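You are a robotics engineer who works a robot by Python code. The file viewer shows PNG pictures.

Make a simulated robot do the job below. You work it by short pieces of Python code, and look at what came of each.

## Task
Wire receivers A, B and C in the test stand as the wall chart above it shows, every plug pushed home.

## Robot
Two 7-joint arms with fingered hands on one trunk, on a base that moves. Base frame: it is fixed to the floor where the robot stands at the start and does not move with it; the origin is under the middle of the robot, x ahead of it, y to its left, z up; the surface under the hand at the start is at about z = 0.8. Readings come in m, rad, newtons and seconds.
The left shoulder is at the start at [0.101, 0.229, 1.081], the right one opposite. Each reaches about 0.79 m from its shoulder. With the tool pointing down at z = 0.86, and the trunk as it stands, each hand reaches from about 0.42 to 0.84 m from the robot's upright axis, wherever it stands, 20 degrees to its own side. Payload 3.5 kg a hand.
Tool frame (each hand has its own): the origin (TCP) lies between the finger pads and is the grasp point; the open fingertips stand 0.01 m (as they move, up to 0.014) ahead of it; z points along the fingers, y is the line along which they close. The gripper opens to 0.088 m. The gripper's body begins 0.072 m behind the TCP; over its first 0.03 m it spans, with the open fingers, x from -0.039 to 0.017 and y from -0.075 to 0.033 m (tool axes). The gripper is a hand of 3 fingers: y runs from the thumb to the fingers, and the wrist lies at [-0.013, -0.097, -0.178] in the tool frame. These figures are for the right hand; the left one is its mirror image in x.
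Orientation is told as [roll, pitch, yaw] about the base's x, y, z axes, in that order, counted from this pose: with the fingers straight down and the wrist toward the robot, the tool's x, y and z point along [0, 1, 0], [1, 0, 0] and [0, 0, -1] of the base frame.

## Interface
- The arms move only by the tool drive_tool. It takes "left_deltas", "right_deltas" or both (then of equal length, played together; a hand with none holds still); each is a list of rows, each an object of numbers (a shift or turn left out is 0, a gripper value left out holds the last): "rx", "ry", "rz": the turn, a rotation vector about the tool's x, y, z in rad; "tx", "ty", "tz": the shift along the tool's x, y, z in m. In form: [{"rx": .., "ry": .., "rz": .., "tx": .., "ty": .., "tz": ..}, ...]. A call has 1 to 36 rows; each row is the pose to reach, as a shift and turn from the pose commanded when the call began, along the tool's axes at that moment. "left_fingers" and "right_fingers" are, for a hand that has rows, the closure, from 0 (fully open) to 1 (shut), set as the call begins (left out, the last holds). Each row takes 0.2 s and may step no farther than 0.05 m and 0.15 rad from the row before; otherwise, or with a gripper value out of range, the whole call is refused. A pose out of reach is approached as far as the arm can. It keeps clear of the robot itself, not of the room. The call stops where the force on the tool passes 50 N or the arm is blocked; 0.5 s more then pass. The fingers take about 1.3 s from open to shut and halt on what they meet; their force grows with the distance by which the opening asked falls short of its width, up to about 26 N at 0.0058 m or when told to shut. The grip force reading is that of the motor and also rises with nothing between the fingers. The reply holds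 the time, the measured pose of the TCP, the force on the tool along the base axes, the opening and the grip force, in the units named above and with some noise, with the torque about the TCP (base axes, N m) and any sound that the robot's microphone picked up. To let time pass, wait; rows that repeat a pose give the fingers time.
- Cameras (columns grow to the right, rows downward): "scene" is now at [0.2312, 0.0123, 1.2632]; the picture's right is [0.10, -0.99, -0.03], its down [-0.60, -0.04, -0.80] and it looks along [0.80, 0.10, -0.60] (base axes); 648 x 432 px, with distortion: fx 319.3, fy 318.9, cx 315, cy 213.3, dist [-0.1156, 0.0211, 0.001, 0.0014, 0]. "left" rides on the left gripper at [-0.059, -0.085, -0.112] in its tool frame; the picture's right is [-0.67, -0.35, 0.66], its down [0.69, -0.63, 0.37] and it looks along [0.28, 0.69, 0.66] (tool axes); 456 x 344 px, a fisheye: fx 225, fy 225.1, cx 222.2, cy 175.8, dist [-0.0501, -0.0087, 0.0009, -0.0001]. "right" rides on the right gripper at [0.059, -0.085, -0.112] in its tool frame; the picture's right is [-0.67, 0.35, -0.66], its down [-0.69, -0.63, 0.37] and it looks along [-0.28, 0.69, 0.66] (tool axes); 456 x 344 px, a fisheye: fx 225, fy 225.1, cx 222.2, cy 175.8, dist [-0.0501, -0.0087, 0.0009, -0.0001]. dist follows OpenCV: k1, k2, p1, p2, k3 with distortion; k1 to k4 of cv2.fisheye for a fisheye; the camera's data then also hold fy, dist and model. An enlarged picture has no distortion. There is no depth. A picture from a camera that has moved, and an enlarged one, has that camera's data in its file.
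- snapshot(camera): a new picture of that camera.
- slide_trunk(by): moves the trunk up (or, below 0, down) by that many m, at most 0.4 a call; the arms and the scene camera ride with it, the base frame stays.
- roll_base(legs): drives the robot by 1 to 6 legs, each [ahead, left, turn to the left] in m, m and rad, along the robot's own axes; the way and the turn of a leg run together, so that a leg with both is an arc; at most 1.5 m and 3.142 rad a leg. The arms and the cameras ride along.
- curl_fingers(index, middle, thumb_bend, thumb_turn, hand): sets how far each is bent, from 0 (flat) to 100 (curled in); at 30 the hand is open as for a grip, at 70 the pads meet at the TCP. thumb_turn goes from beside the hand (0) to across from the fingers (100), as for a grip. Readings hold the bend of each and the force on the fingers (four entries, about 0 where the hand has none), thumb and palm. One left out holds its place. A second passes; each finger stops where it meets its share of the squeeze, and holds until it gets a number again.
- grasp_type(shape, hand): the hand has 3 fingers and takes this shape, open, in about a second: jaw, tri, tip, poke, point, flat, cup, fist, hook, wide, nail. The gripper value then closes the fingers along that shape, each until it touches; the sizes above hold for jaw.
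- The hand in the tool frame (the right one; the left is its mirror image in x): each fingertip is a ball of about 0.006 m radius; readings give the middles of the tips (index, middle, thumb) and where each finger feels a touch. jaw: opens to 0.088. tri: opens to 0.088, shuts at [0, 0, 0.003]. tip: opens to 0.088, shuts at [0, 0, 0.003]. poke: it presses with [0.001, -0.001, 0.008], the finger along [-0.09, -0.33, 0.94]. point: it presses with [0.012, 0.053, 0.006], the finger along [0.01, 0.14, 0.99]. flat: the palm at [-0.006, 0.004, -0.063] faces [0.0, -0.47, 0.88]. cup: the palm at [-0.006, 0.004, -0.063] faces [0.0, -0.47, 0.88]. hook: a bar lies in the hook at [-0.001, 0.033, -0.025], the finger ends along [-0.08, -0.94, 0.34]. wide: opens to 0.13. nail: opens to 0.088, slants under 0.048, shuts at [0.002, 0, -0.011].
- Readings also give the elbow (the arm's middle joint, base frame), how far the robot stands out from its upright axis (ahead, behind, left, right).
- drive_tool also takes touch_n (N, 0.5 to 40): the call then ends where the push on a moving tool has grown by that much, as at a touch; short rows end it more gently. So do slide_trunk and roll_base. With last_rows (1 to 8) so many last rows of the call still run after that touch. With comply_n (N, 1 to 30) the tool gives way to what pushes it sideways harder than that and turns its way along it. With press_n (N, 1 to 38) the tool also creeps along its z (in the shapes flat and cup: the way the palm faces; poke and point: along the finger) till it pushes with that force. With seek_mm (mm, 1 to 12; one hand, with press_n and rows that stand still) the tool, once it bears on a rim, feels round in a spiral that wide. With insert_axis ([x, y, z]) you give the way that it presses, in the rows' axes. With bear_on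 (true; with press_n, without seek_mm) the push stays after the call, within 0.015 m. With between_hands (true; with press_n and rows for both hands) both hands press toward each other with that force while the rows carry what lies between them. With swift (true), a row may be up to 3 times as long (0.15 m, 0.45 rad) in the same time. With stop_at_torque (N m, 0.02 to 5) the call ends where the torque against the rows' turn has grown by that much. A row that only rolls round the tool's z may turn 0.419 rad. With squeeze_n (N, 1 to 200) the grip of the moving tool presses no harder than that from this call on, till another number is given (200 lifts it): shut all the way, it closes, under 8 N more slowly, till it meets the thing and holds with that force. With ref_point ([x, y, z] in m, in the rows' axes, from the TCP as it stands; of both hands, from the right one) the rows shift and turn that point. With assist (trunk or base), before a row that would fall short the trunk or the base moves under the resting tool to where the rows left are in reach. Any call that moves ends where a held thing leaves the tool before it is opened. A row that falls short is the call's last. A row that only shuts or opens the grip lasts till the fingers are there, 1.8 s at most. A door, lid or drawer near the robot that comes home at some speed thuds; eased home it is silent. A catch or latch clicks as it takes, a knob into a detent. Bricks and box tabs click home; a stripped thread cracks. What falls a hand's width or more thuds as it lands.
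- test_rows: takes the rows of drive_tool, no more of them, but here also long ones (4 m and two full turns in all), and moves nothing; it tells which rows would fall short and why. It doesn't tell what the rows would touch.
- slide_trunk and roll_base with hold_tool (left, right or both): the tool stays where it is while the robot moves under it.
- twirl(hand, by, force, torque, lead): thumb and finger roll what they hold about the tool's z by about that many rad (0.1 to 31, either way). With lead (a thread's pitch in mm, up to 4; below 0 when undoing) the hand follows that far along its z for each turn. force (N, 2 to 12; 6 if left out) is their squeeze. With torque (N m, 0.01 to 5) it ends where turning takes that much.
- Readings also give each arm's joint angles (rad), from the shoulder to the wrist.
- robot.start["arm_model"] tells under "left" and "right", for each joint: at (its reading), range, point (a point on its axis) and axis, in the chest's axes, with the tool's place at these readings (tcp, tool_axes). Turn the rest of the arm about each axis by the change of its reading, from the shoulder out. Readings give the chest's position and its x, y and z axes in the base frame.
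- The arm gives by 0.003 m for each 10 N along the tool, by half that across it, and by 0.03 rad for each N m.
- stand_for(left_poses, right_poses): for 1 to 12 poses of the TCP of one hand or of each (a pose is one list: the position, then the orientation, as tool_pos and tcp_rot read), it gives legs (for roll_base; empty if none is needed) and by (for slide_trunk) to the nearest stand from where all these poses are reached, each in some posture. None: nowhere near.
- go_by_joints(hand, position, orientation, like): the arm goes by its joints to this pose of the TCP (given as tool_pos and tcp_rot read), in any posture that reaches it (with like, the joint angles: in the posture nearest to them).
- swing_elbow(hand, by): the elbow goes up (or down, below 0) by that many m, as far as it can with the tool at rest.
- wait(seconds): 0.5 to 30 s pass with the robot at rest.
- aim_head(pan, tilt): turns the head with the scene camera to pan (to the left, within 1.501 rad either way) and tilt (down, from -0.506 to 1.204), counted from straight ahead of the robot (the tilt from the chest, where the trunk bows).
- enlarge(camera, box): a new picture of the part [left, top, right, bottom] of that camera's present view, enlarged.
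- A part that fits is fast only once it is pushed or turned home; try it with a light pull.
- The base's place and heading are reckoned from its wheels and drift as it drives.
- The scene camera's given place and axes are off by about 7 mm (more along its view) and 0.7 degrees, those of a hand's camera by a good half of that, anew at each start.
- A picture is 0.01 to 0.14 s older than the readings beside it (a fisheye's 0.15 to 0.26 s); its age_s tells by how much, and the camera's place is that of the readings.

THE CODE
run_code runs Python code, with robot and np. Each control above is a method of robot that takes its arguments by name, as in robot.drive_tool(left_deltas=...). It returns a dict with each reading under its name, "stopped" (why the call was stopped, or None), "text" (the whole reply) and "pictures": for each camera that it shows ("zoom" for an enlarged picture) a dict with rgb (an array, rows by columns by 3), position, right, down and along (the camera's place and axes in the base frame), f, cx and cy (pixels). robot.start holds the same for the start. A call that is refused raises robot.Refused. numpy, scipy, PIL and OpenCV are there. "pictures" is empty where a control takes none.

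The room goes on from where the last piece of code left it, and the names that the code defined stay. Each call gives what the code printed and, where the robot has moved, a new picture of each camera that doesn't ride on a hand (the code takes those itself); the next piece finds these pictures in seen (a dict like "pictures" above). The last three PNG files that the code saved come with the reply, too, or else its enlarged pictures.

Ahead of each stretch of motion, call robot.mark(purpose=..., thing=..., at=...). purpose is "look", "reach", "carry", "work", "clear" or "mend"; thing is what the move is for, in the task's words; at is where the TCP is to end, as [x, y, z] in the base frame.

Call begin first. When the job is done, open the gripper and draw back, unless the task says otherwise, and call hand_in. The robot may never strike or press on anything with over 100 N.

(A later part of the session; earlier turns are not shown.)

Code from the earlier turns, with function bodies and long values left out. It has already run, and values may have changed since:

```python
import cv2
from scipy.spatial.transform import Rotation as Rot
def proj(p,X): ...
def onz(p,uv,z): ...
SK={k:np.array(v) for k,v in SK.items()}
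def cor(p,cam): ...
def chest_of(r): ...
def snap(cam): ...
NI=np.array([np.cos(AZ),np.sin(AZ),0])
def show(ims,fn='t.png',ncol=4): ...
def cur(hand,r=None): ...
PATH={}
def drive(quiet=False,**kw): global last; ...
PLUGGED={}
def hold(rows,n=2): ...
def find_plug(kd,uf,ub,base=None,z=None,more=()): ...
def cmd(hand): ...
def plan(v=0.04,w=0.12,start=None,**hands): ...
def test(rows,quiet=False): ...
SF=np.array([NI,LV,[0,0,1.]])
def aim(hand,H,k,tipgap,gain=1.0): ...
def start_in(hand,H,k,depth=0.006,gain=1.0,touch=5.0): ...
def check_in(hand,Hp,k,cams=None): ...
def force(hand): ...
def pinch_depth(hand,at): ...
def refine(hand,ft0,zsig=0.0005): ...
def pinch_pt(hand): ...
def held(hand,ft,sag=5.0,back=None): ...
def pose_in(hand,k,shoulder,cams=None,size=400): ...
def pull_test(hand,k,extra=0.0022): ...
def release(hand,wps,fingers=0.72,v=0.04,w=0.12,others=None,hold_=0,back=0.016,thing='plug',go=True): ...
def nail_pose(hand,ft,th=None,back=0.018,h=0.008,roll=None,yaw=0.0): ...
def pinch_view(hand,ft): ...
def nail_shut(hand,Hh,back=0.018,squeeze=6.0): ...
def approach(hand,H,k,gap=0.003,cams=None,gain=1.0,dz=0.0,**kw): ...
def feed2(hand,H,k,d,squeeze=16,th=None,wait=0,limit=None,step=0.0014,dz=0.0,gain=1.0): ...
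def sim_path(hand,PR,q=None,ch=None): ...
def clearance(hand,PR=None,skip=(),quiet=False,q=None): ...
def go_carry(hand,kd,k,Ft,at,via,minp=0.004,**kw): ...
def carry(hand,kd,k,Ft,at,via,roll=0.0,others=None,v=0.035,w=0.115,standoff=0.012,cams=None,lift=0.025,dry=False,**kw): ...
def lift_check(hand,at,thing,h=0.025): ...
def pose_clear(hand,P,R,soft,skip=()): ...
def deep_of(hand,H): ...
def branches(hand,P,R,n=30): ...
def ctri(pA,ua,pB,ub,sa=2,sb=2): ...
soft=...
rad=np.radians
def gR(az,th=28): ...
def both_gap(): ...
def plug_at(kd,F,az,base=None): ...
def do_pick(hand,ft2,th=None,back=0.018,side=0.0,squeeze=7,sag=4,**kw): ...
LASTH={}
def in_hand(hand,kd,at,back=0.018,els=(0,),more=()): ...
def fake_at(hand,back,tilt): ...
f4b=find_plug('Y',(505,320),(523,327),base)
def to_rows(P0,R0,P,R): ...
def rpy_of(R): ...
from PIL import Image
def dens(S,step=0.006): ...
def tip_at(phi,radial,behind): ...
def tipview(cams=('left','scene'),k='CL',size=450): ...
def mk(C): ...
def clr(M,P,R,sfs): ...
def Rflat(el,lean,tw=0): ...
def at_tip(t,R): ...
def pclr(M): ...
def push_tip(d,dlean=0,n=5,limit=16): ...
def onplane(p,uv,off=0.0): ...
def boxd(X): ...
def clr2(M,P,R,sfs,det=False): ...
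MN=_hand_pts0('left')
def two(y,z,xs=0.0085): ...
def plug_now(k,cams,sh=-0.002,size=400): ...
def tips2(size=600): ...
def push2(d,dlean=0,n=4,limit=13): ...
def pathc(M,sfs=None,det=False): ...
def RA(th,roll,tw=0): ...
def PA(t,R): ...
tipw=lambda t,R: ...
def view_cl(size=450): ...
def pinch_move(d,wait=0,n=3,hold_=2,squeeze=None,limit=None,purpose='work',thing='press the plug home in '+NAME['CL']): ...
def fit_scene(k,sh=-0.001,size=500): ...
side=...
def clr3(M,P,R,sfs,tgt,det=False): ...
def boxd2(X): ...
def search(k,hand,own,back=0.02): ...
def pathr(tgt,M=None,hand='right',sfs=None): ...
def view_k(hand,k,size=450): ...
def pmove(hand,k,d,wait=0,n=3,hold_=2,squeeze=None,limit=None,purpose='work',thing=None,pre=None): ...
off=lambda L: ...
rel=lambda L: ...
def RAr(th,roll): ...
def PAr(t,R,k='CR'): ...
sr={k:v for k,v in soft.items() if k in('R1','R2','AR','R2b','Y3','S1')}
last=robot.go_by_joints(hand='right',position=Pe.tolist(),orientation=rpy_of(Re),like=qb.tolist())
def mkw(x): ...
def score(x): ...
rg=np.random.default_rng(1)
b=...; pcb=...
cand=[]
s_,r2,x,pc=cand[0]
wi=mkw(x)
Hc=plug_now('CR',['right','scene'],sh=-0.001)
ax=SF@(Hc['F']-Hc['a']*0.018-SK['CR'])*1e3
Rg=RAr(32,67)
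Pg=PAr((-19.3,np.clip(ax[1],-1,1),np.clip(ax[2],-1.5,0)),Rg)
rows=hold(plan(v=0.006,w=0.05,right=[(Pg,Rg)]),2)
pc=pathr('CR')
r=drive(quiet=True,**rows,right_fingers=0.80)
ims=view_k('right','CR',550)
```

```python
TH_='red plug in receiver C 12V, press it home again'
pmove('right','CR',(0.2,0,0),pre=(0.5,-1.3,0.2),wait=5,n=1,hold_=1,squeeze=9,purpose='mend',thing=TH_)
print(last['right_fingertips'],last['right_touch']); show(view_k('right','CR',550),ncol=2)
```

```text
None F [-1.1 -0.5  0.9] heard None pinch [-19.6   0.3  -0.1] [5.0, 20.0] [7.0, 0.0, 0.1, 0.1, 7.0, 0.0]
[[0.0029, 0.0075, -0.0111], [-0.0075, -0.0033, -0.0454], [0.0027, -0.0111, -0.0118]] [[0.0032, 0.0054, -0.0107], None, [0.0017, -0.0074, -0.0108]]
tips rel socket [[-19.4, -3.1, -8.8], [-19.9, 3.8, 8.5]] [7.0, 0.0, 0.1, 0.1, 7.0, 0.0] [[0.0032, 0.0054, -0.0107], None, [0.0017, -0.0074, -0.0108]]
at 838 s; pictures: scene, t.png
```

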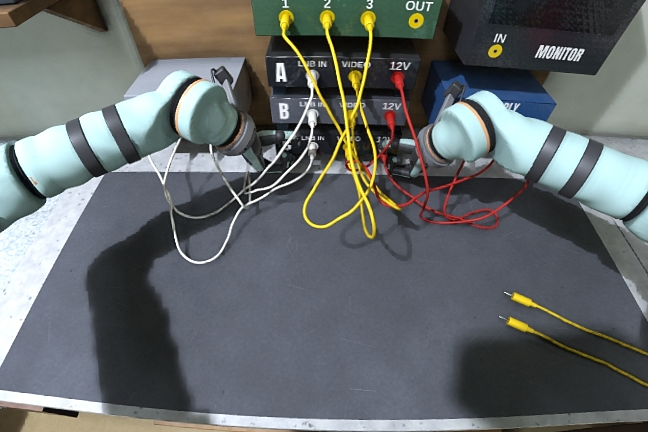

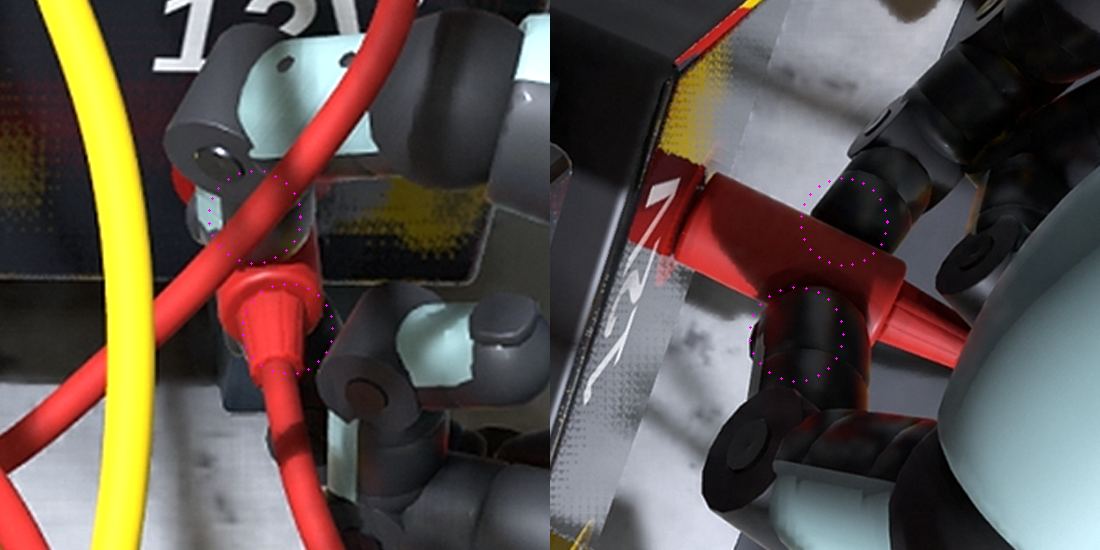

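```python
pmove('right','CR',(8.0,0.8,-0.3),wait=0,n=6,squeeze=18)
show([view_k('right','CR',500)[0],side('right','CR',size=500,gain=1.6)],ncol=2)
```

```text
None F [-15.2  -0.6   0.2] heard None pinch [-17.8  -0.4   0.2] [20.0, 7.0] [18.1, 0.0, 0.0, 0.0, 17.2, 0.0]
tips rel socket [[-15.9, -3.8, -8.2], [-19.6, 2.9, 8.5]] [18.1, 0.0, 0.0, 0.0, 17.2, 0.0] [[0.0027, 0.0051, -0.0102], None, [0.0012, -0.0055, -0.0119]]
at 840 s; pictures: scene, t.png
```

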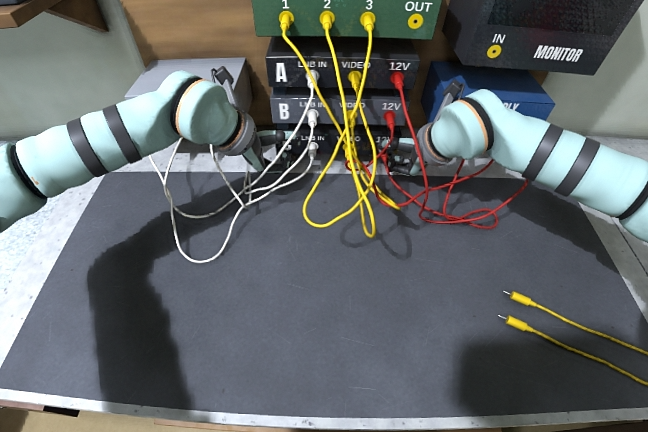

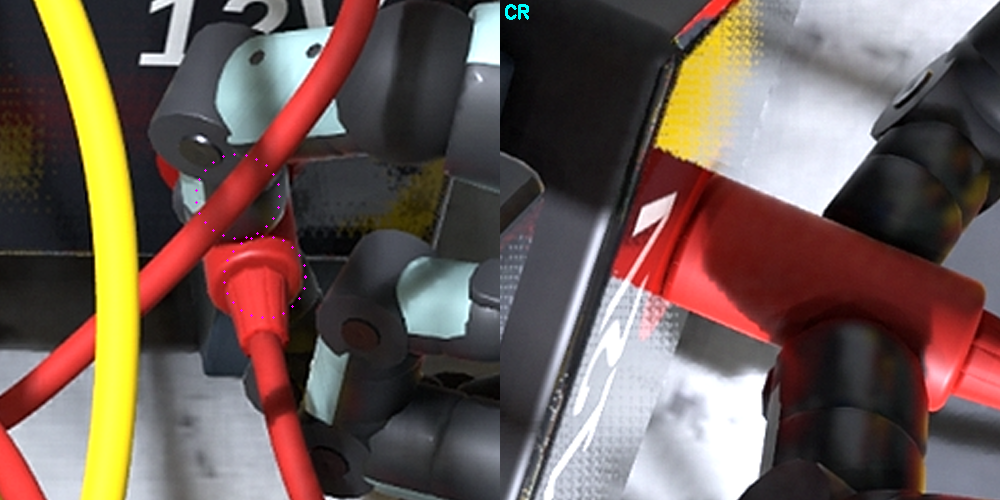

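```python
f4a=plug_at('Y',(0.596,-0.063),66); f4b=plug_at('Y',(0.558,-0.046),np.degrees(f4b['az'])); show([f4a['im'],f4b['im']])
Pg4,Rg4=nail_pose('right',f4a,rad(30),0.017); Pend=Pg4+[0,0,0.024]
wo_=[(PAr((-28,-12,4),RAr(32,67)),RAr(32,67)),(PAr((-50,-22,18),RAr(32,67)),RAr(32,67)),(PAr((-62,-36,72),RAr(33,62)),RAr(33,62)),(PAr((-88,-62,122),RAr(34,62)),RAr(34,62))]
Rm=Rot.from_rotvec(Rot.from_matrix(Rg4@RAr(34,62).T).as_rotvec()*0.4).as_matrix()@RAr(34,62)
wo_+=[(np.array((0.68,-0.02,0.985)),Rm),(Pend+[0.008,0,0.05],Rg4),(Pend,Rg4)]
Pc,Rc=cmd('right'); P0,R0=cur('right'); rows=plan(v=0.03,w=0.12,start={'right':(P0-NI*0.002,Rc)},right=wo_); print(len(rows['right_deltas']),pathr('CR'))
s=sim_path('right',PATH['right']); print(np.round(s[::3,:8],2)); print(np.degrees(Rot.from_matrix(Rg4@RAr(34,62).T).magnitude()))
```

```text
Y F [ 0.596  -0.0628  0.8063] az 65.6 [56] 1.0
Y F [ 0.5576 -0.0455  0.8063] az 65.7 [56] 1.0
26 {'box': 17, 'mat': 13, 'plug': 12, 'R2': 10, 'R1': 4, 'AR': 17, 'R1c': 15, 'R2b': 8}
[[ 1.43  0.98 -1.14  1.57 -2.08  1.06 -0.48  0.  ]
 [ 1.54  1.15 -1.15  1.78 -2.1   1.23 -0.43  0.  ]
 [ 1.59  1.36 -1.08  1.95 -1.99  1.33 -0.44  0.  ]
 [ 1.61  1.5  -1.04  1.99 -1.79  1.53 -0.37  0.  ]
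 [ 1.61  1.57 -1.03  1.96 -1.63  1.71 -0.28  0.  ]
 [ 1.58  1.6  -1.04  1.9  -1.5   1.83 -0.16  0.  ]
 [ 1.49  1.62 -1.07  1.85 -1.36  1.86 -0.03  0.  ]
 [ 1.35  1.64 -1.12  1.81 -1.2   1.81  0.1   0.  ]
 [ 1.2   1.62 -1.18  1.83 -1.14  1.62  0.1   0.  ]]
106.28967085640761
at 840 s; pictures: scene, t.png
```

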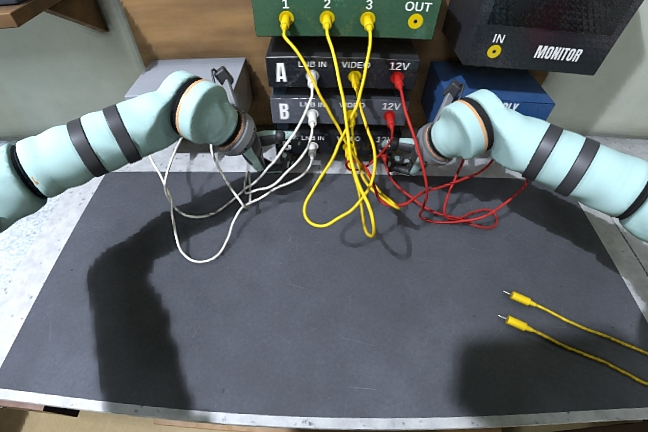

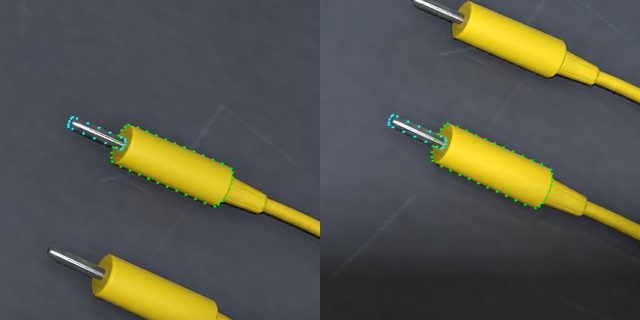

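```python
pull_test('right','CR',extra=0.002); im0=side('right','CR',size=320,gain=1.6)
Pc,Rc=cmd('right'); P0,R0=cur('right')
rows=plan(v=0.03,w=0.12,start={'right':(P0,Rc)},right=wo_); rows=hold({'right_deltas':to_rows(Pc,Rc,[P0]*3,[Rc]*3)+rows['right_deltas']},2)
if test(rows):
    robot.mark(purpose='reach',thing='yellow plug for MONITOR IN',at=Pg4.tolist())
    r=drive(**rows,right_fingers=0.77); ft2,ims=refine('right',f4a,0.0004); show([im0]+ims+[side('left','CR',size=320,gain=1.5)],ncol=4)
```

```text
pull: pre 5.5 cmd 9.3 moved [-1.9  0.  -0.7] F [ 2.7 -0.3  0.5] [16.1, 0.0, 0.0, 0.0, 15.4, 0.1] None
{'right_deltas': 31} every row is in reach
t=847.4 stopped=None
 L P[0.8064, 0.2728, 0.8738] rot[-0.374, 1.278, 1.638] F[-0.3, -0.1, -0.1] w=0.0227 g=0.1 q[1.48, 0.91, -1.12, 1.56, -1.9, 1.07, -0.6] el[0.52, 0.6, 1.02]
 R P[0.5903, -0.071, 0.8243] rot[-0.528, -0.036, 2.72] F[0.2, 0.4, 0.8] w=0.0209 g=0.0 q[1.18, 1.63, -1.19, 1.85, -1.13, 1.59, 0.09] el[0.4, -0.31, 1.08]
 left_mean force: [0.04, -0.21, -0.17] | right_mean force: [0.01, 0.08, -0.14] | right joints allow a turn about the tool's z of: [2.094, -2.269]
hand cam: dF [-0.5  3.1 -0.3] daz -0.4 [57] 0.77
at 847 s; pictures: scene, t.png
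```

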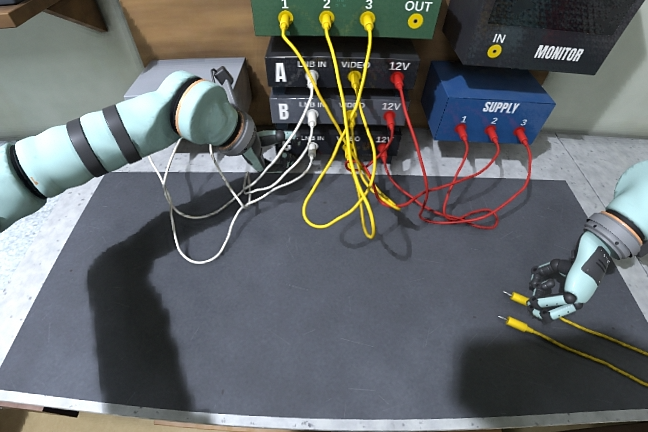

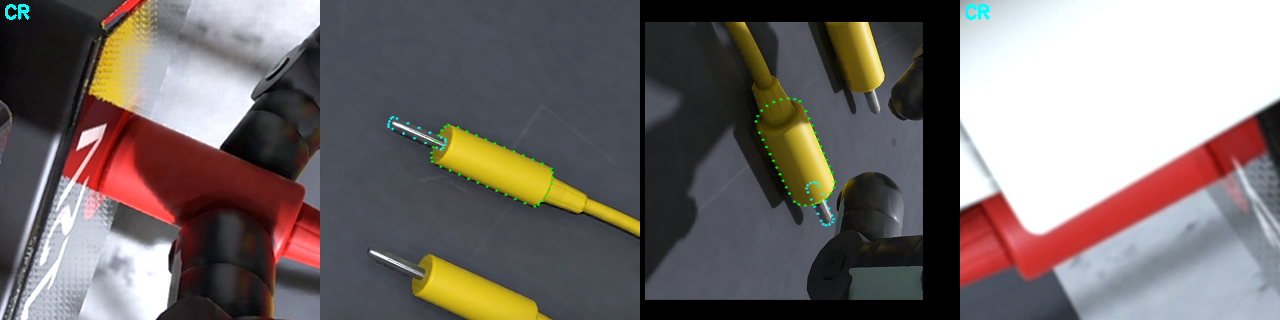

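```python
robot.mark(purpose='reach',thing='yellow plug for MONITOR IN',at=nail_pose('right',ft2,rad(30),0.017)[0].tolist())
FtR,atR,ims=do_pick('right',ft2,th=rad(30),back=0.017,side=-0.0025,squeeze=8,sag=6)
if FtR is not None:
    lift_check('right',atR,'yellow plug for MONITOR IN')
    Hh=in_hand('right','Y',atR,0.017,els=(0,8),more=('scene',)); ims+=Hh['ims']
show(ims,ncol=2)
```

```text
down touch z err 0.0 [0.0, 0.0, 0.0, 0.0, 1.0, 0.1] [None, None, [0.0058, -0.0123, -0.0051]]
plug: back 19.9 left 6.4 daz 1.0 [60] 0.88 ez 0.0
at 850 s; pictures: scene, t.png
```

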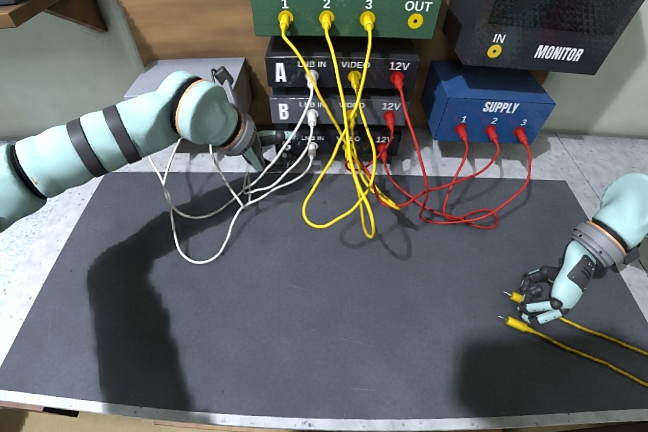

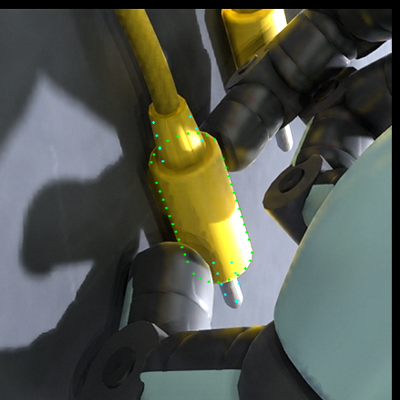

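```python
Hh=LASTH['right']; Hh['lat']=0.0048
r=nail_shut('right',Hh,back=0.0175,squeeze=8); Hh['lat']=0.0064
FtR,atR=held('right',Hh,sag=6); ims=[pinch_view('right',Hh)]
if min(last['right_finger forces'][0],last['right_finger forces'][4])>1.5:
    lift_check('right',atR,'yellow plug for MONITOR IN')
    Hh=in_hand('right','Y',atR,0.0175,els=(0,8),more=('scene',)); ims+=Hh['ims']
show(ims,ncol=3)
```

```text
shut None [-3.   2.7 -0.2] [[0.0026, 0.0079, -0.0102], [-0.007, -0.0029, -0.0451], [0.002, -0.0133, -0.0119]] [4.6, 0.0, 0.0, 0.0, 3.1, 0.0] [[0.0033, 0.0032, -0.0078], None, [0.0025, -0.0078, -0.0106]] centre z 0.8071
pinch 19.5 mm behind the shoulder, tilt 24
None [[0.0026, 0.0079, -0.0102], [-0.0073, -0.003, -0.0464], [0.002, -0.0133, -0.0119]] [2.9, 0.0, 0.0, 0.0, 2.8, 0.0] [[0.0029, 0.0041, -0.0097], None, [0.0026, -0.0084, -0.0097]] [9.0, 25.0]
in hand: back 13.7 deep -0.9 az,el [66.6  1.7] tilt 28 [35, 38] 0.82 [9.0, 24.0] [2.9, 0.0, 0.0, 0.0, 2.8, 0.0]
at 853 s; pictures: scene, t.png
```

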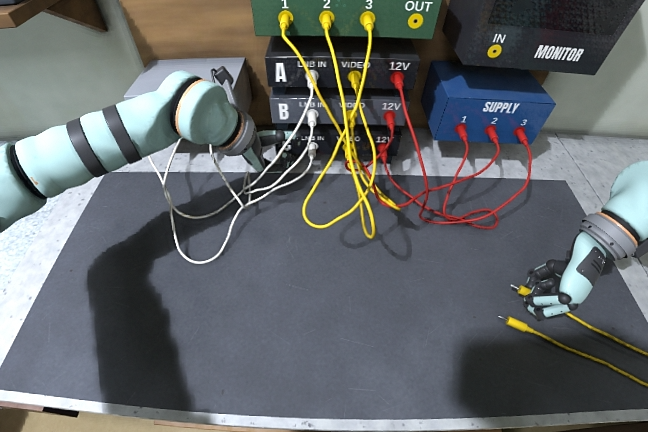

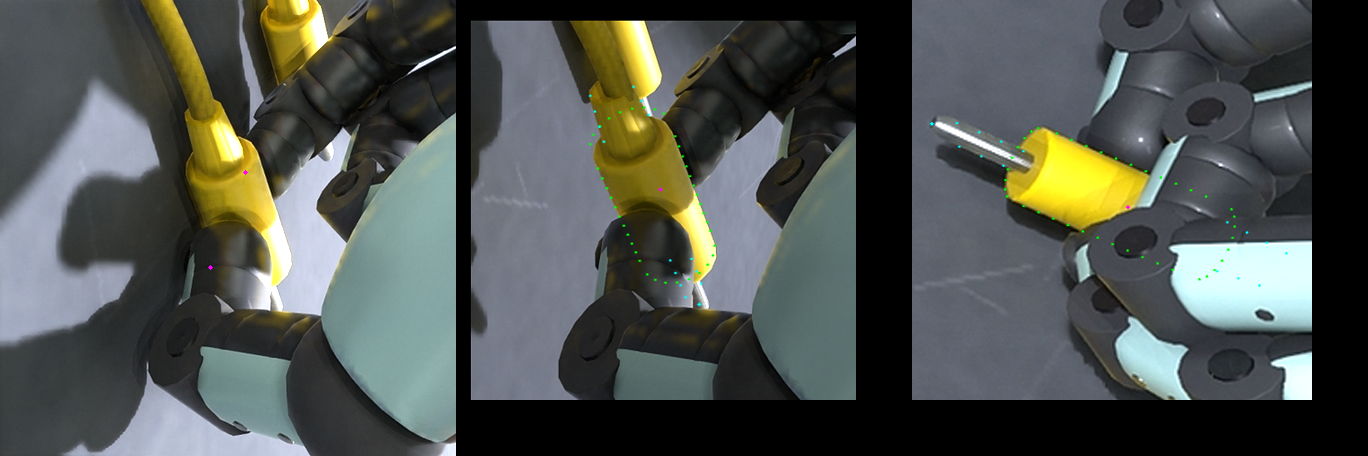

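```python
FtR,atR=fake_at('right',0.015,25)
via=[(np.array((0.612,-0.078,0.885)),gR(58,30)),(np.array((0.68,-0.062,0.975)),gR(36,29)),(np.array((0.76,-0.03,1.028)),gR(12,27))]
kw=dict(lift=0,v=0.024,w=0.11)
carry('right','Y','MI',FtR,atR,via,dry=True,**kw); c=clearance('right'); print(pathr('MI'),len(PATH['right'][0])); print(np.round(sim_path('right',PATH['right'])[::4],2))
```

```text
{'right_deltas': 19} every row is in reach
right clear {'table': (0.036, 0, 8), 'panel': (0.032, 16, 8), 'plug': (0.103, 16, (7, 'AR'))} ik err 0.0 q end [ 1.76  1.23 -1.1   1.27 -1.45  1.42  1.46]
{'box': 29, 'mat': 32, 'plug': 101} 17
[[ 1.18  1.62 -1.17  1.86 -1.13  1.57  0.14  0.    0.41 -0.31  1.08]
 [ 1.29  1.7  -1.08  1.83 -1.07  1.61  0.35  0.    0.4  -0.31  1.11]
 [ 1.45  1.63 -1.    1.72 -1.1   1.52  0.82  0.    0.42 -0.3   1.11]
 [ 1.64  1.45 -1.02  1.56 -1.32  1.4   1.37  0.    0.47 -0.27  1.12]
 [ 1.76  1.23 -1.1   1.27 -1.45  1.42  1.46  0.    0.52 -0.22  1.12]]
at 853 s; pictures: scene
```

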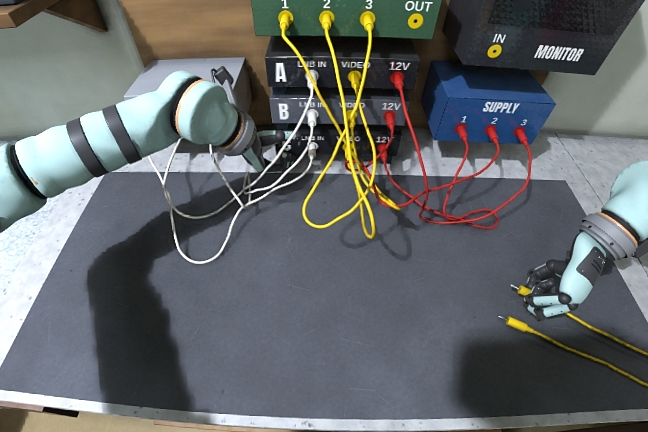

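```python
CAMSEL=['right','scene']; H=go_carry('right','Y','MI',FtR,atR,via,**kw)
```

```text
{'right_deltas': 19} every row is in reach
right clear {'table': (0.036, 0, 8), 'panel': (0.032, 16, 8), 'plug': (0.103, 16, (7, 'AR'))} ik err 0.0 q end [ 1.76  1.23 -1.1   1.27 -1.45  1.42  1.46]
t=856.8 stopped=None
 L P[0.8066, 0.2733, 0.8736] rot[-0.373, 1.279, 1.638] F[0.0, -0.7, -0.4] w=0.0227 g=0.2 q[1.47, 0.91, -1.12, 1.56, -1.9, 1.07, -0.6] el[0.51, 0.6, 1.02]
 R P[0.8288, -0.0103, 1.0321] rot[-0.437, 0.001, 1.623] F[-0.2, -0.8, -0.2] w=0.0053 g=3.7 q[1.75, 1.24, -1.08, 1.28, -1.45, 1.43, 1.46] el[0.51, -0.22, 1.12]
 left_mean force: [-0.2, 0.3, -0.07] | right_mean force: [0.13, 0.19, -0.35] | right_touch: [[0.0026, 0.0041, -0.0082], -, [0.0035, -0.0086, -0.0098]] | right joints allow a turn about the tool's z of: [0.873, -5.236]
[[0.0026, 0.0072, -0.01], [-0.006, -0.0031, -0.0467], [0.0016, -0.012, -0.0114]] [3.7, 0.1, 0.1, 0.0, 3.9, 0.0]
shoulder [-27.29   0.65   2.14] tip [-13.86   1.46   4.71] yaw,pitch [ 3.5 10.8] [42, 52] 0.9 sd [0.09 0.04 0.04] [0.2 0.1]
  back 14.9 depth angles [29.0, 31.0]
at 857 s; pictures: scene, t.png
```

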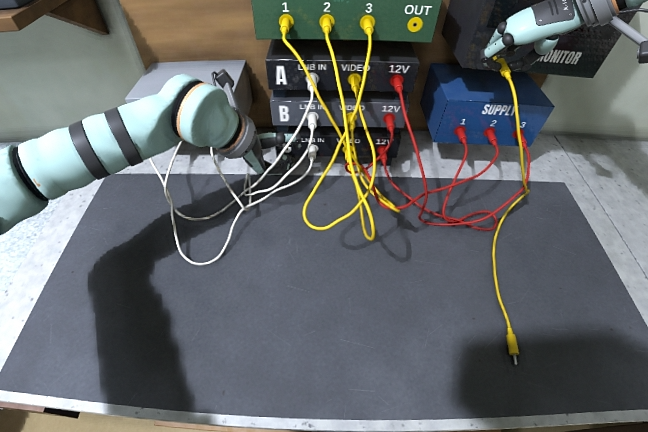

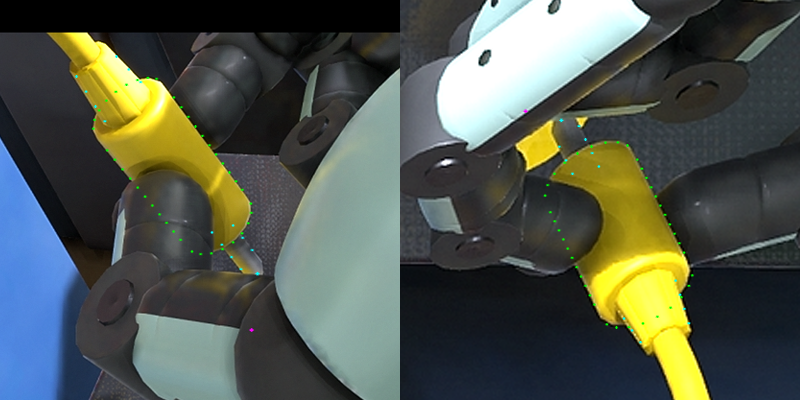

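```python
P,R,Hp=aim('right',H,'MI',0.003,0.5); print(np.degrees(np.arcsin(R[:,2]@NI)),{k:round(v*1e3) for k,v in pose_clear('right',P+NI*0.010,R,{}).items()})
H=approach('right',H,'MI',gap=0.003,gain=0.5); show(H['ims'])
```

```text
19.619818300943553 {'panel': 7, 'mat': 232, 'plug': 100}
approach err [0.3 0.8 0.9] None [ 1.8   1.16 -1.13  1.13 -1.47  1.54  1.43] [3.6, 0.0, 0.1, 0.0, 3.6, 0.0]
shoulder [-17.41  -0.75  -0.47] tip [-3.81 -0.34  1.1 ] yaw,pitch [1.7 6.6] [43, 52] 0.95 sd [0.12 0.04 0.04] [0.1 0.1]
  back 14.1 depth angles [0.0, 17.0]
at 859 s; pictures: scene, t.png
```

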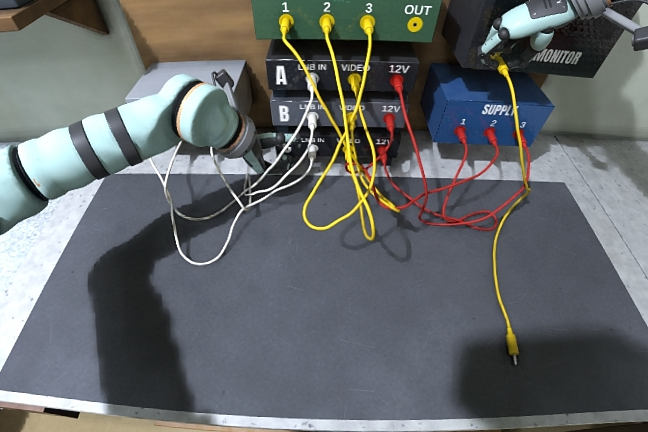

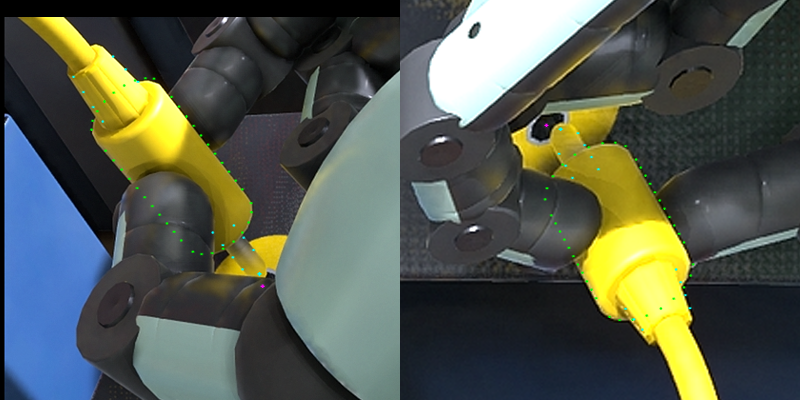

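```python
Hp=start_in('right',H,'MI',depth=0.007,gain=0.9)
H=check_in('right',Hp,'MI'); print('back %.1f'%((H['F']-pinch_pt('right'))@H['a']*1e3),pinch_depth('right',cur('right')[1].T@H['a'])); show(H['ims'])
```

```text
start_in moved [13.   0.8  0.5] wanted [10.8  1.1  1.9] TOUCH F [-2.4  0.8 -0.3] [8.6, 0.1, 0.0, 0.0, 8.1, 0.0] None
shoulder [-6.79  0.32  0.07] tip [6.9  0.17 0.69] yaw,pitch [-0.6  2.6] [42, 42] 0.93 sd [0.1  0.05 0.04] [0.2 0.1]
back 12.1 [29.0, 24.0]
at 862 s; pictures: scene, t.png
```

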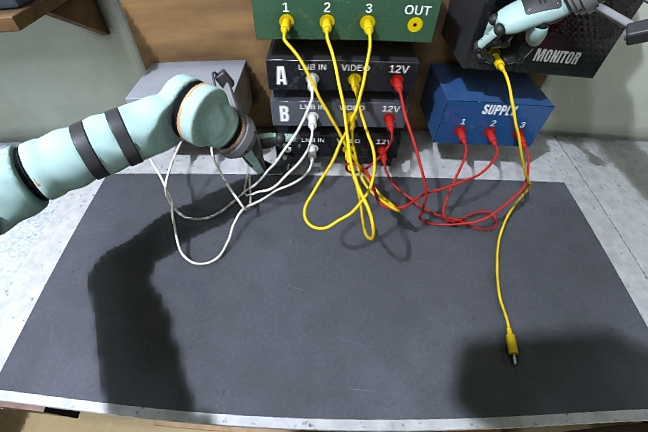

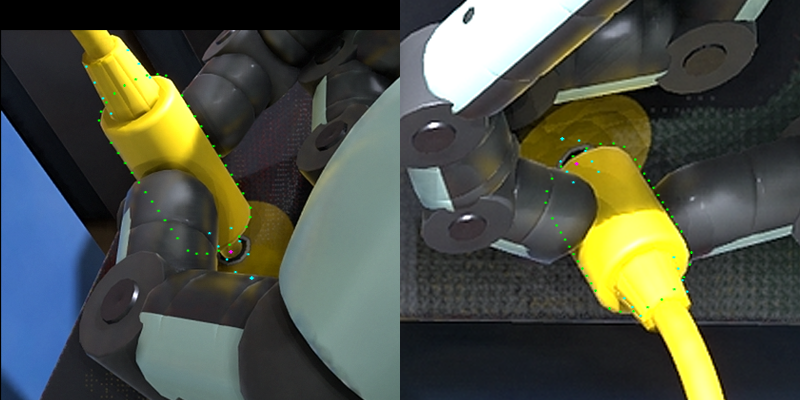

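```python
H=feed2('right',H,'MI',0.0065,squeeze=16,th=33,wait=1,dz=-0.0013); print(deep_of('right',H)); show(H['ims'])
```

```text
feed: lat [-0.5  0.5] moved [ 2.5 -0.4  1.2] None F [-9.4  1.7 -1.4] [16.4, 0.0, 0.0, 0.0, 15.9, 0.0]  None
shoulder [-4.83  0.34  0.3 ] tip [8.86 0.09 0.95] yaw,pitch [-1.   2.7] [44, 42] 0.94 sd [0.14 0.06 0.05] [0.2 0.1]
  pinch 11.5 behind shoulder; depth angles [20.0, 42.0]
-1.3
at 863 s; pictures: scene, t.png
```

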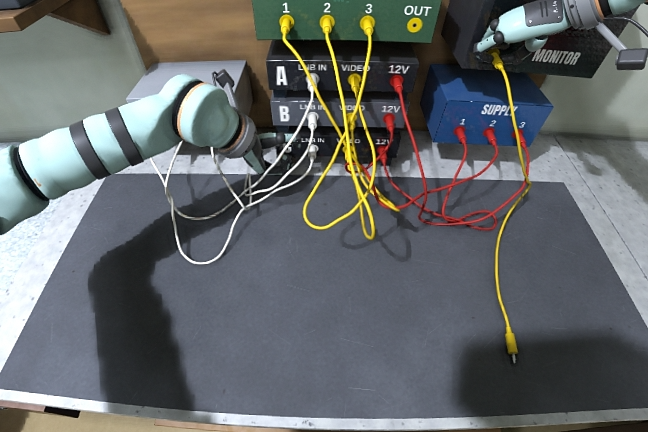

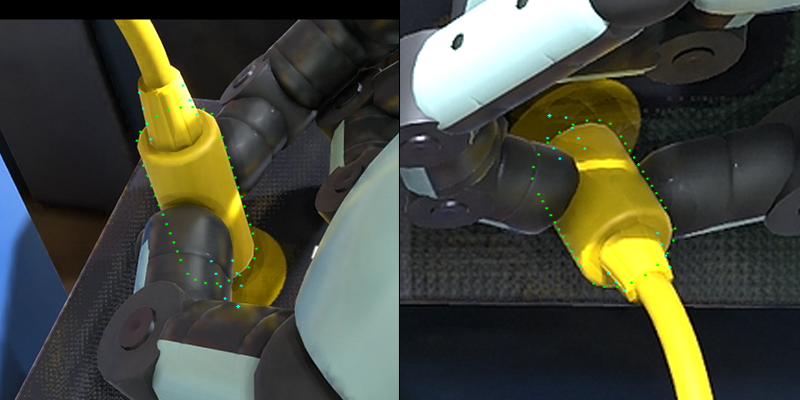

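```python
LOGS=[]
def step_in(hand,k,d,dz=0.0,dy=0.0,n=1,**kw):
    pmove(hand,k,(d,dy,dz),n=n,**kw); H=pose_in(hand,k,-0.0015); LOGS.append((k,round((H['F']-SK[k])@NI*1e3,2),last.get('heard'),round(force(hand)[0],1))); return H
H=step_in('right','MI',2.6,dz=-0.3,dy=0.4,n=2,squeeze=18); show(H['ims']); print(LOGS)
```

```text
None F [-11.9   0.   -0.2] heard None pinch [-15.4   1.    1.3] [7.0, 26.0] [20.3, 0.0, 0.1, 0.0, 20.6, 0.0]
shoulder [-3.12 -0.07 -0.12] tip [10.57 -0.69  0.11] yaw,pitch [-2.6  1. ] [44, 43] 0.9 sd [0.14 0.06 0.05] [0.2 0.2]
  pinch 12.3 behind shoulder; depth angles [8.0, 26.0]
[('MI', np.float64(-3.12), None, np.float64(-11.9))]
at 864 s; pictures: scene, t.png
```

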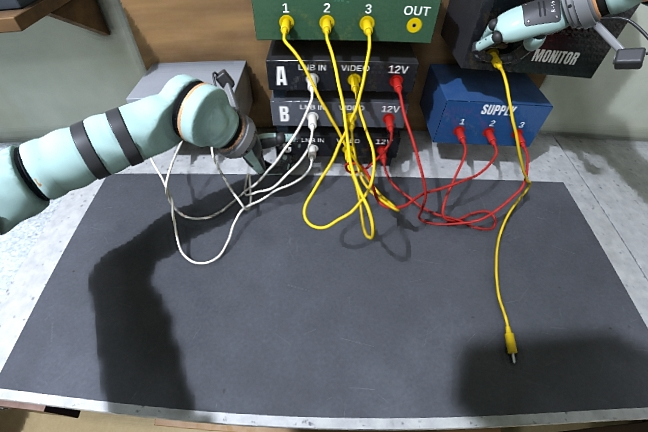

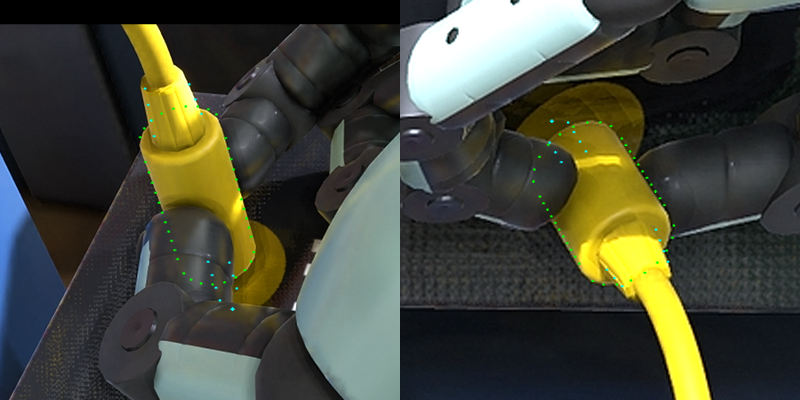

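```python
H=step_in('right','MI',1.3,dz=-0.1,dy=-0.3); show(H['ims']); print(LOGS)
```

```text
None F [-12.7   0.2   0.1] heard None pinch [-15.7   1.    1.4] [13.0, 29.0] [19.9, 0.0, 0.1, 0.0, 20.8, 0.1]
shoulder [-2.57  0.64 -0.57] tip [11.13  0.47 -0.61] yaw,pitch [-0.7 -0.2] [44, 42] 0.76 sd [0.14 0.07 0.05] [0.2 0.1]
  pinch 13.1 behind shoulder; depth angles [13.0, 29.0]
[('MI', np.float64(-3.12), None, np.float64(-11.9)), ('MI', np.float64(-2.57), None, np.float64(-12.7))]
at 865 s; pictures: scene, t.png
```

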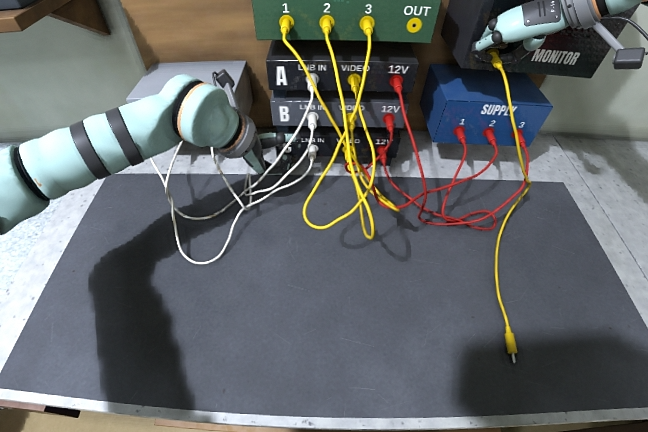

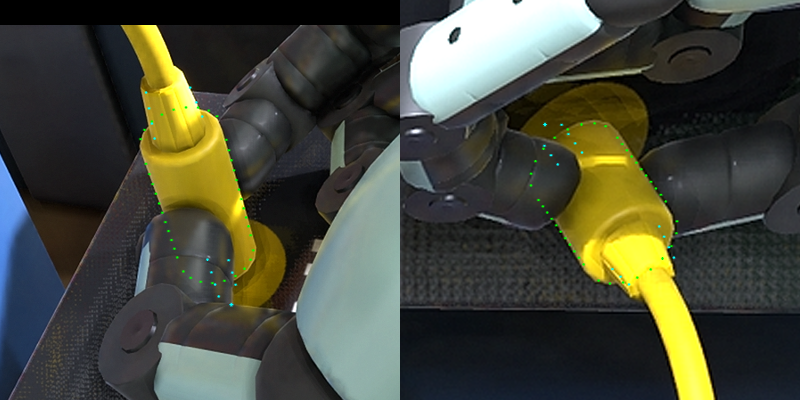

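```python
vv=snap('right'); u0=proj(cor(vv,'right'),np.array([SK['MI']-NI*0.008]))[0]; BX=[float(u0[0]-38),float(u0[1]-30),float(u0[0]+38),float(u0[1]+27)]
us=proj(cor(snap('scene'),'scene'),np.array([SK['MI']-NI*0.012]))[0]; BS=[float(us[0]-27),float(us[1]-18),float(us[0]+27),float(us[1]+18)]
ZZ=[]
def keep(tag):
    a=robot.enlarge(camera='right',box=BX)['pictures']['zoom']; b=robot.enlarge(camera='scene',box=BS)['pictures']['zoom']; ZZ.append((tag,a,b,cur('right')))
keep('-2.5'); H=step_in('right','MI',1.0); keep('s1'); print(LOGS)
show([z[1]['rgb'].astype(np.uint8) for z in ZZ],ncol=2)
```

```text
None F [-10.8   0.6  -0.9] heard snap pinch [-12.5  -0.2   0.6] [18.0, 34.0] [19.3, 0.0, 0.0, 0.1, 20.3, 0.1]
shoulder [-0.37  0.51 -0.59] tip [13.33  0.27 -0.67] yaw,pitch [-1.  -0.3] [44, 43] 0.8 sd [0.13 0.06 0.04] [0.2 0.1]
  pinch 12.1 behind shoulder; depth angles [18.0, 34.0]
[('MI', np.float64(-3.12), None, np.float64(-11.9)), ('MI', np.float64(-2.57), None, np.float64(-12.7)), ('MI', np.float64(-0.37), 'snap', np.float64(-10.8))]
at 866 s; pictures: scene, t.png
```

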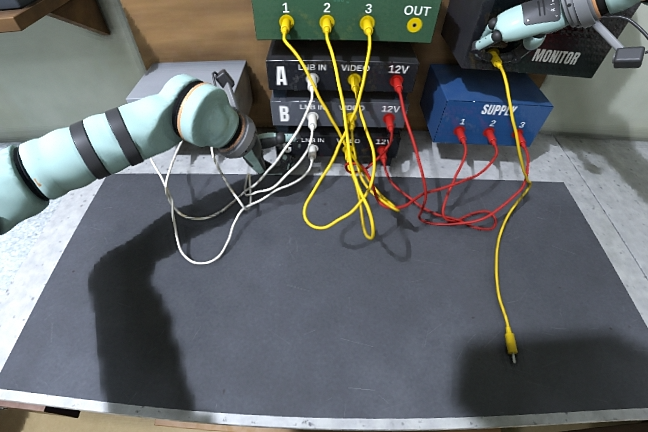

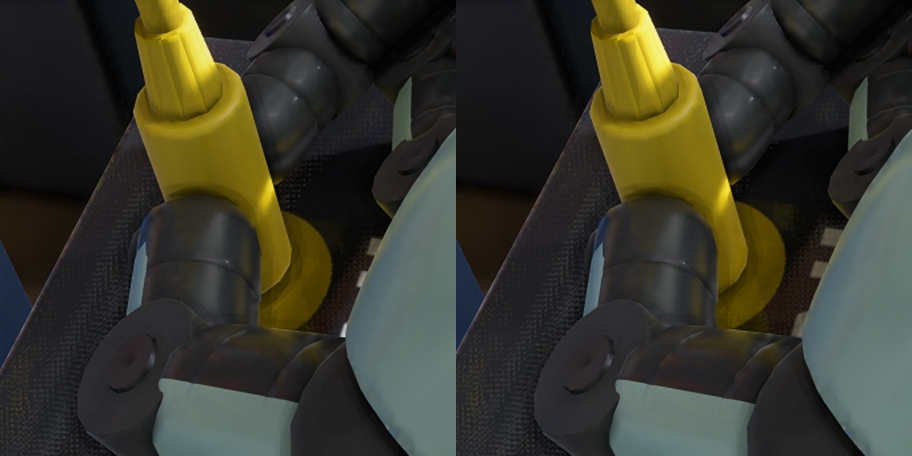

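```python
pmove('right','MI',(2.6,0,-0.2),n=2); H=pose_in('right','MI',-0.0002)
pull_test('right','MI',extra=0.002); H2=pose_in('right','MI',-0.0002); PLUGGED['MI']='Y4a'
f4b=find_plug('Y',(514,355),(511,335)); print(f4b['F'],np.degrees(f4b['az']))
show(H['ims']+H2['ims']+[f4b['im']],ncol=3)
```

```text
None F [-17.    0.3  -1.3] heard None pinch [-11.8   1.9   0.5] [17.0, 28.0] [21.2, 0.8, 0.0, 0.0, 21.2, 0.0]
shoulder [-0.08  0.52 -0.46] tip [13.62  0.39 -0.71] yaw,pitch [-0.6 -1. ] [40, 44] 0.81 sd [0.12 0.07 0.05] [0.2 0.1]
  pinch 11.7 behind shoulder; depth angles [16.0, 28.0]
pull: pre 4.8 cmd 8.8 moved [-1.6  0.2 -0.1] F [ 3.  -2.1  0.8] [14.5, 0.0, 0.1, 0.0, 18.0, 0.0] None
shoulder [-0.14 -0.08 -0.16] tip [13.54 -0.65 -0.23] yaw,pitch [-2.4 -0.3] [39, 35] 0.86 sd [0.12 0.1  0.06] [0.3 0.2]
  pinch 12.1 behind shoulder; depth angles [-3.0, 25.0]
Y F [ 0.5118 -0.044   0.8063] az 178.4 [55] 0.62
[ 0.5118 -0.044   0.8063] 178.37025814015408
at 868 s; pictures: scene, t.png
```

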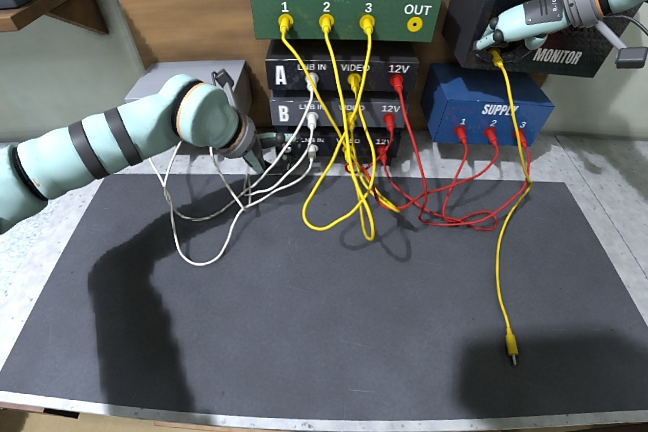

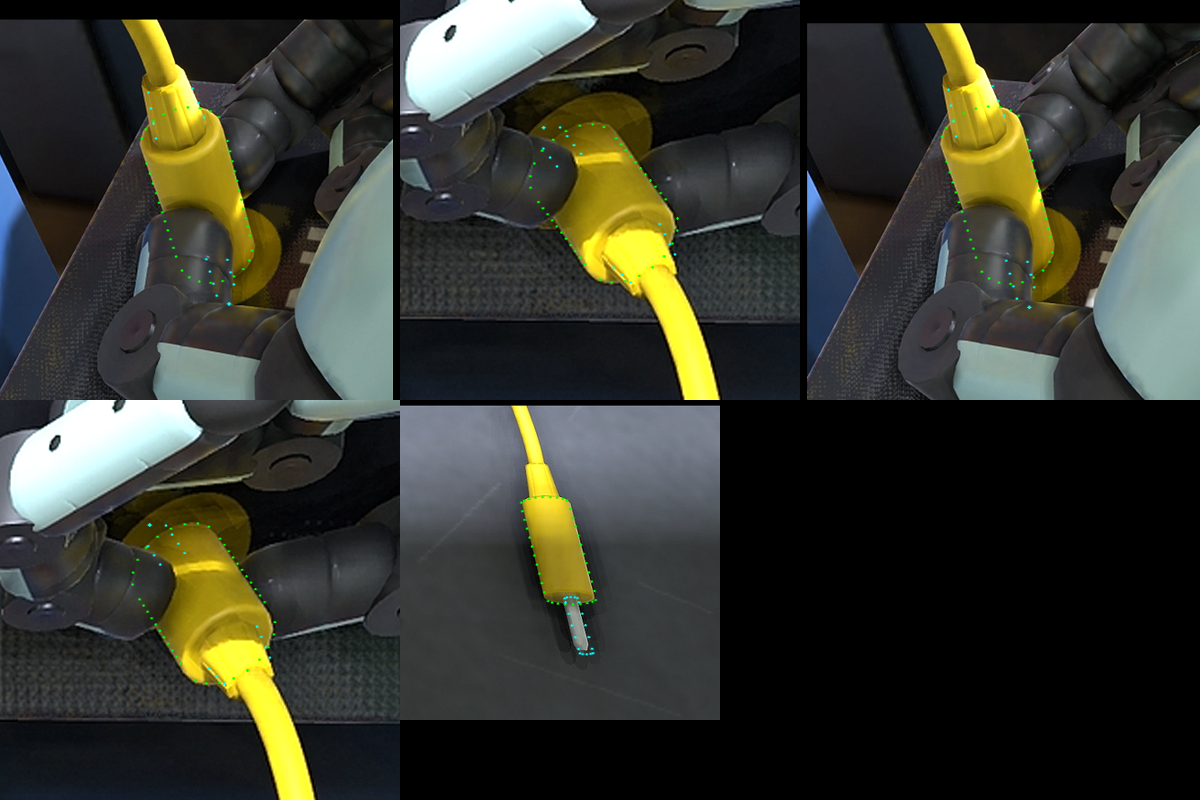

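```python
vr=snap('right'); vs_=snap('scene'); Image.fromarray(np.hstack([cv2.resize(vr['rgb'].astype(np.uint8),None,fx=2,fy=2),cv2.resize(vs_['rgb'].astype(np.uint8)[:344,420:],None,fx=2,fy=2)])).save('a.png')
Pg5,Rg5=nail_pose('right',f4b,rad(30),0.018); Pe5=Pg5+[0,0,0.024]; ch=chest_of(last); print(Pg5,branches('right',Pg5,Rg5))
```

```text
[ 0.5224 -0.0451  0.7991] {'+n': (0.38, [1.66, 1.09, -1.67, 2.1, -2.33, 2.48, -1.26], [0.54, -0.2, 1.07]), '-p': (0.24, [1.93, 1.04, -2.0, 2.1, 2.59, -2.11, -2.76], [0.55, -0.17, 1.13])}
at 868 s; pictures: a.png
```

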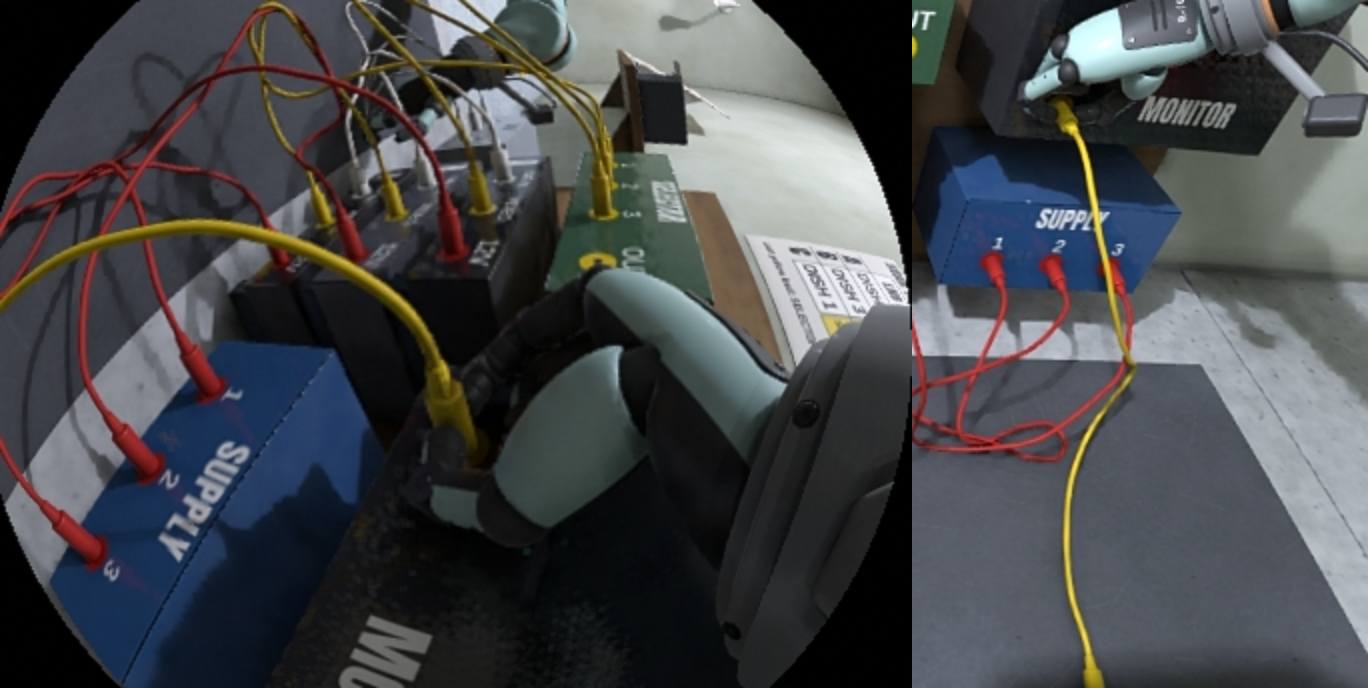

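```python
Asc=[((x-912)/2+420,y/2) for x,y in [(1078,140),(1088,185),(1100,235),(1112,285),(1125,335),(1132,365),(1115,400),(1090,440),(1072,490),(1066,545),(1072,600),(1088,660)]]
sc=cor(vs_,'scene'); T=ctri(sc,Asc[:5],cor(vr,'right'),[(438,360),(420,325),(385,290),(330,258),(270,235),(205,226),(130,232),(60,260),(0,303),(-40,350)],sa=1,sb=2); print(np.round(T,3))
rest=[onz(sc,np.array(u),z) for u,z in zip(Asc[5:],(0.85,0.815,0.804,0.803,0.803,0.803,0.804))]; print(np.round(rest,3))
soft['Y4']=dens(np.vstack([T[:,:3],rest]))
for th in (24,28):
    Pg5,Rg5=nail_pose('right',f4b,rad(th),0.018); Pe5=Pg5+[0,0,0.024]
    wr=[(np.array((0.795,-0.012,1.085)),gR(10,33)),(np.array((0.69,-0.005,1.07)),gR(55,30)),(np.array((0.59,-0.01,0.98)),gR(115,27)),(np.array((0.535,-0.035,0.89)),gR(165,th)),(Pe5,Rg5)]
    wl=[(PA((-60,50,75),RA(23,-68)),RA(23,-68)),(PA((-64,56,88),RA(23,-67)),RA(23,-67))]
    rows=release('right',wr,v=0.04,w=0.13,others={'left':wl},hold_=2); print(th,len(rows['right_deltas']),pathr('MI'),'left',pathc(MN)); test(rows); s=sim_path('right',PATH['right']); print(np.round(s[-1],2),'gap',both_gap())
```

```text
[[ 0.818 -0.01   1.039  0.   ]
 [ 0.79  -0.016  1.021  0.   ]
 [ 0.771 -0.029  0.995  0.   ]
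 [ 0.761 -0.05   0.962  0.   ]
 [ 0.757 -0.081  0.919  0.   ]]
[[ 0.797 -0.137  0.85 ]
 [ 0.785 -0.135  0.815]
 [ 0.745 -0.104  0.804]
 [ 0.691 -0.072  0.803]
 [ 0.638 -0.053  0.803]
 [ 0.592 -0.046  0.803]
 [ 0.546 -0.046  0.804]]
24 31 {'box': 14, 'mat': 24, 'plug': 104, 'Y4': 21} left {'box': 32, 'mat': 37, 'plug': 11, 'W1': 8, 'W3': 15, 'S1': 71}
{'right_deltas': 31, 'left_deltas': 31} every row is in reach
[ 1.91  1.12 -1.87  2.19 -2.12  2.24 -1.03  0.    0.54 -0.19  1.13] gap 0.24804703198136402
28 31 {'box': 14, 'mat': 24, 'plug': 104, 'Y4': 21} left {'box': 32, 'mat': 37, 'plug': 11, 'W1': 8, 'W3': 15, 'S1': 71}
{'right_deltas': 31, 'left_deltas': 31} every row is in reach
[ 1.91  1.1  -1.88  2.15 -2.08  2.25 -1.11  0.    0.54 -0.19  1.13] gap 0.24174349610955076
at 868 s; pictures: scene
```

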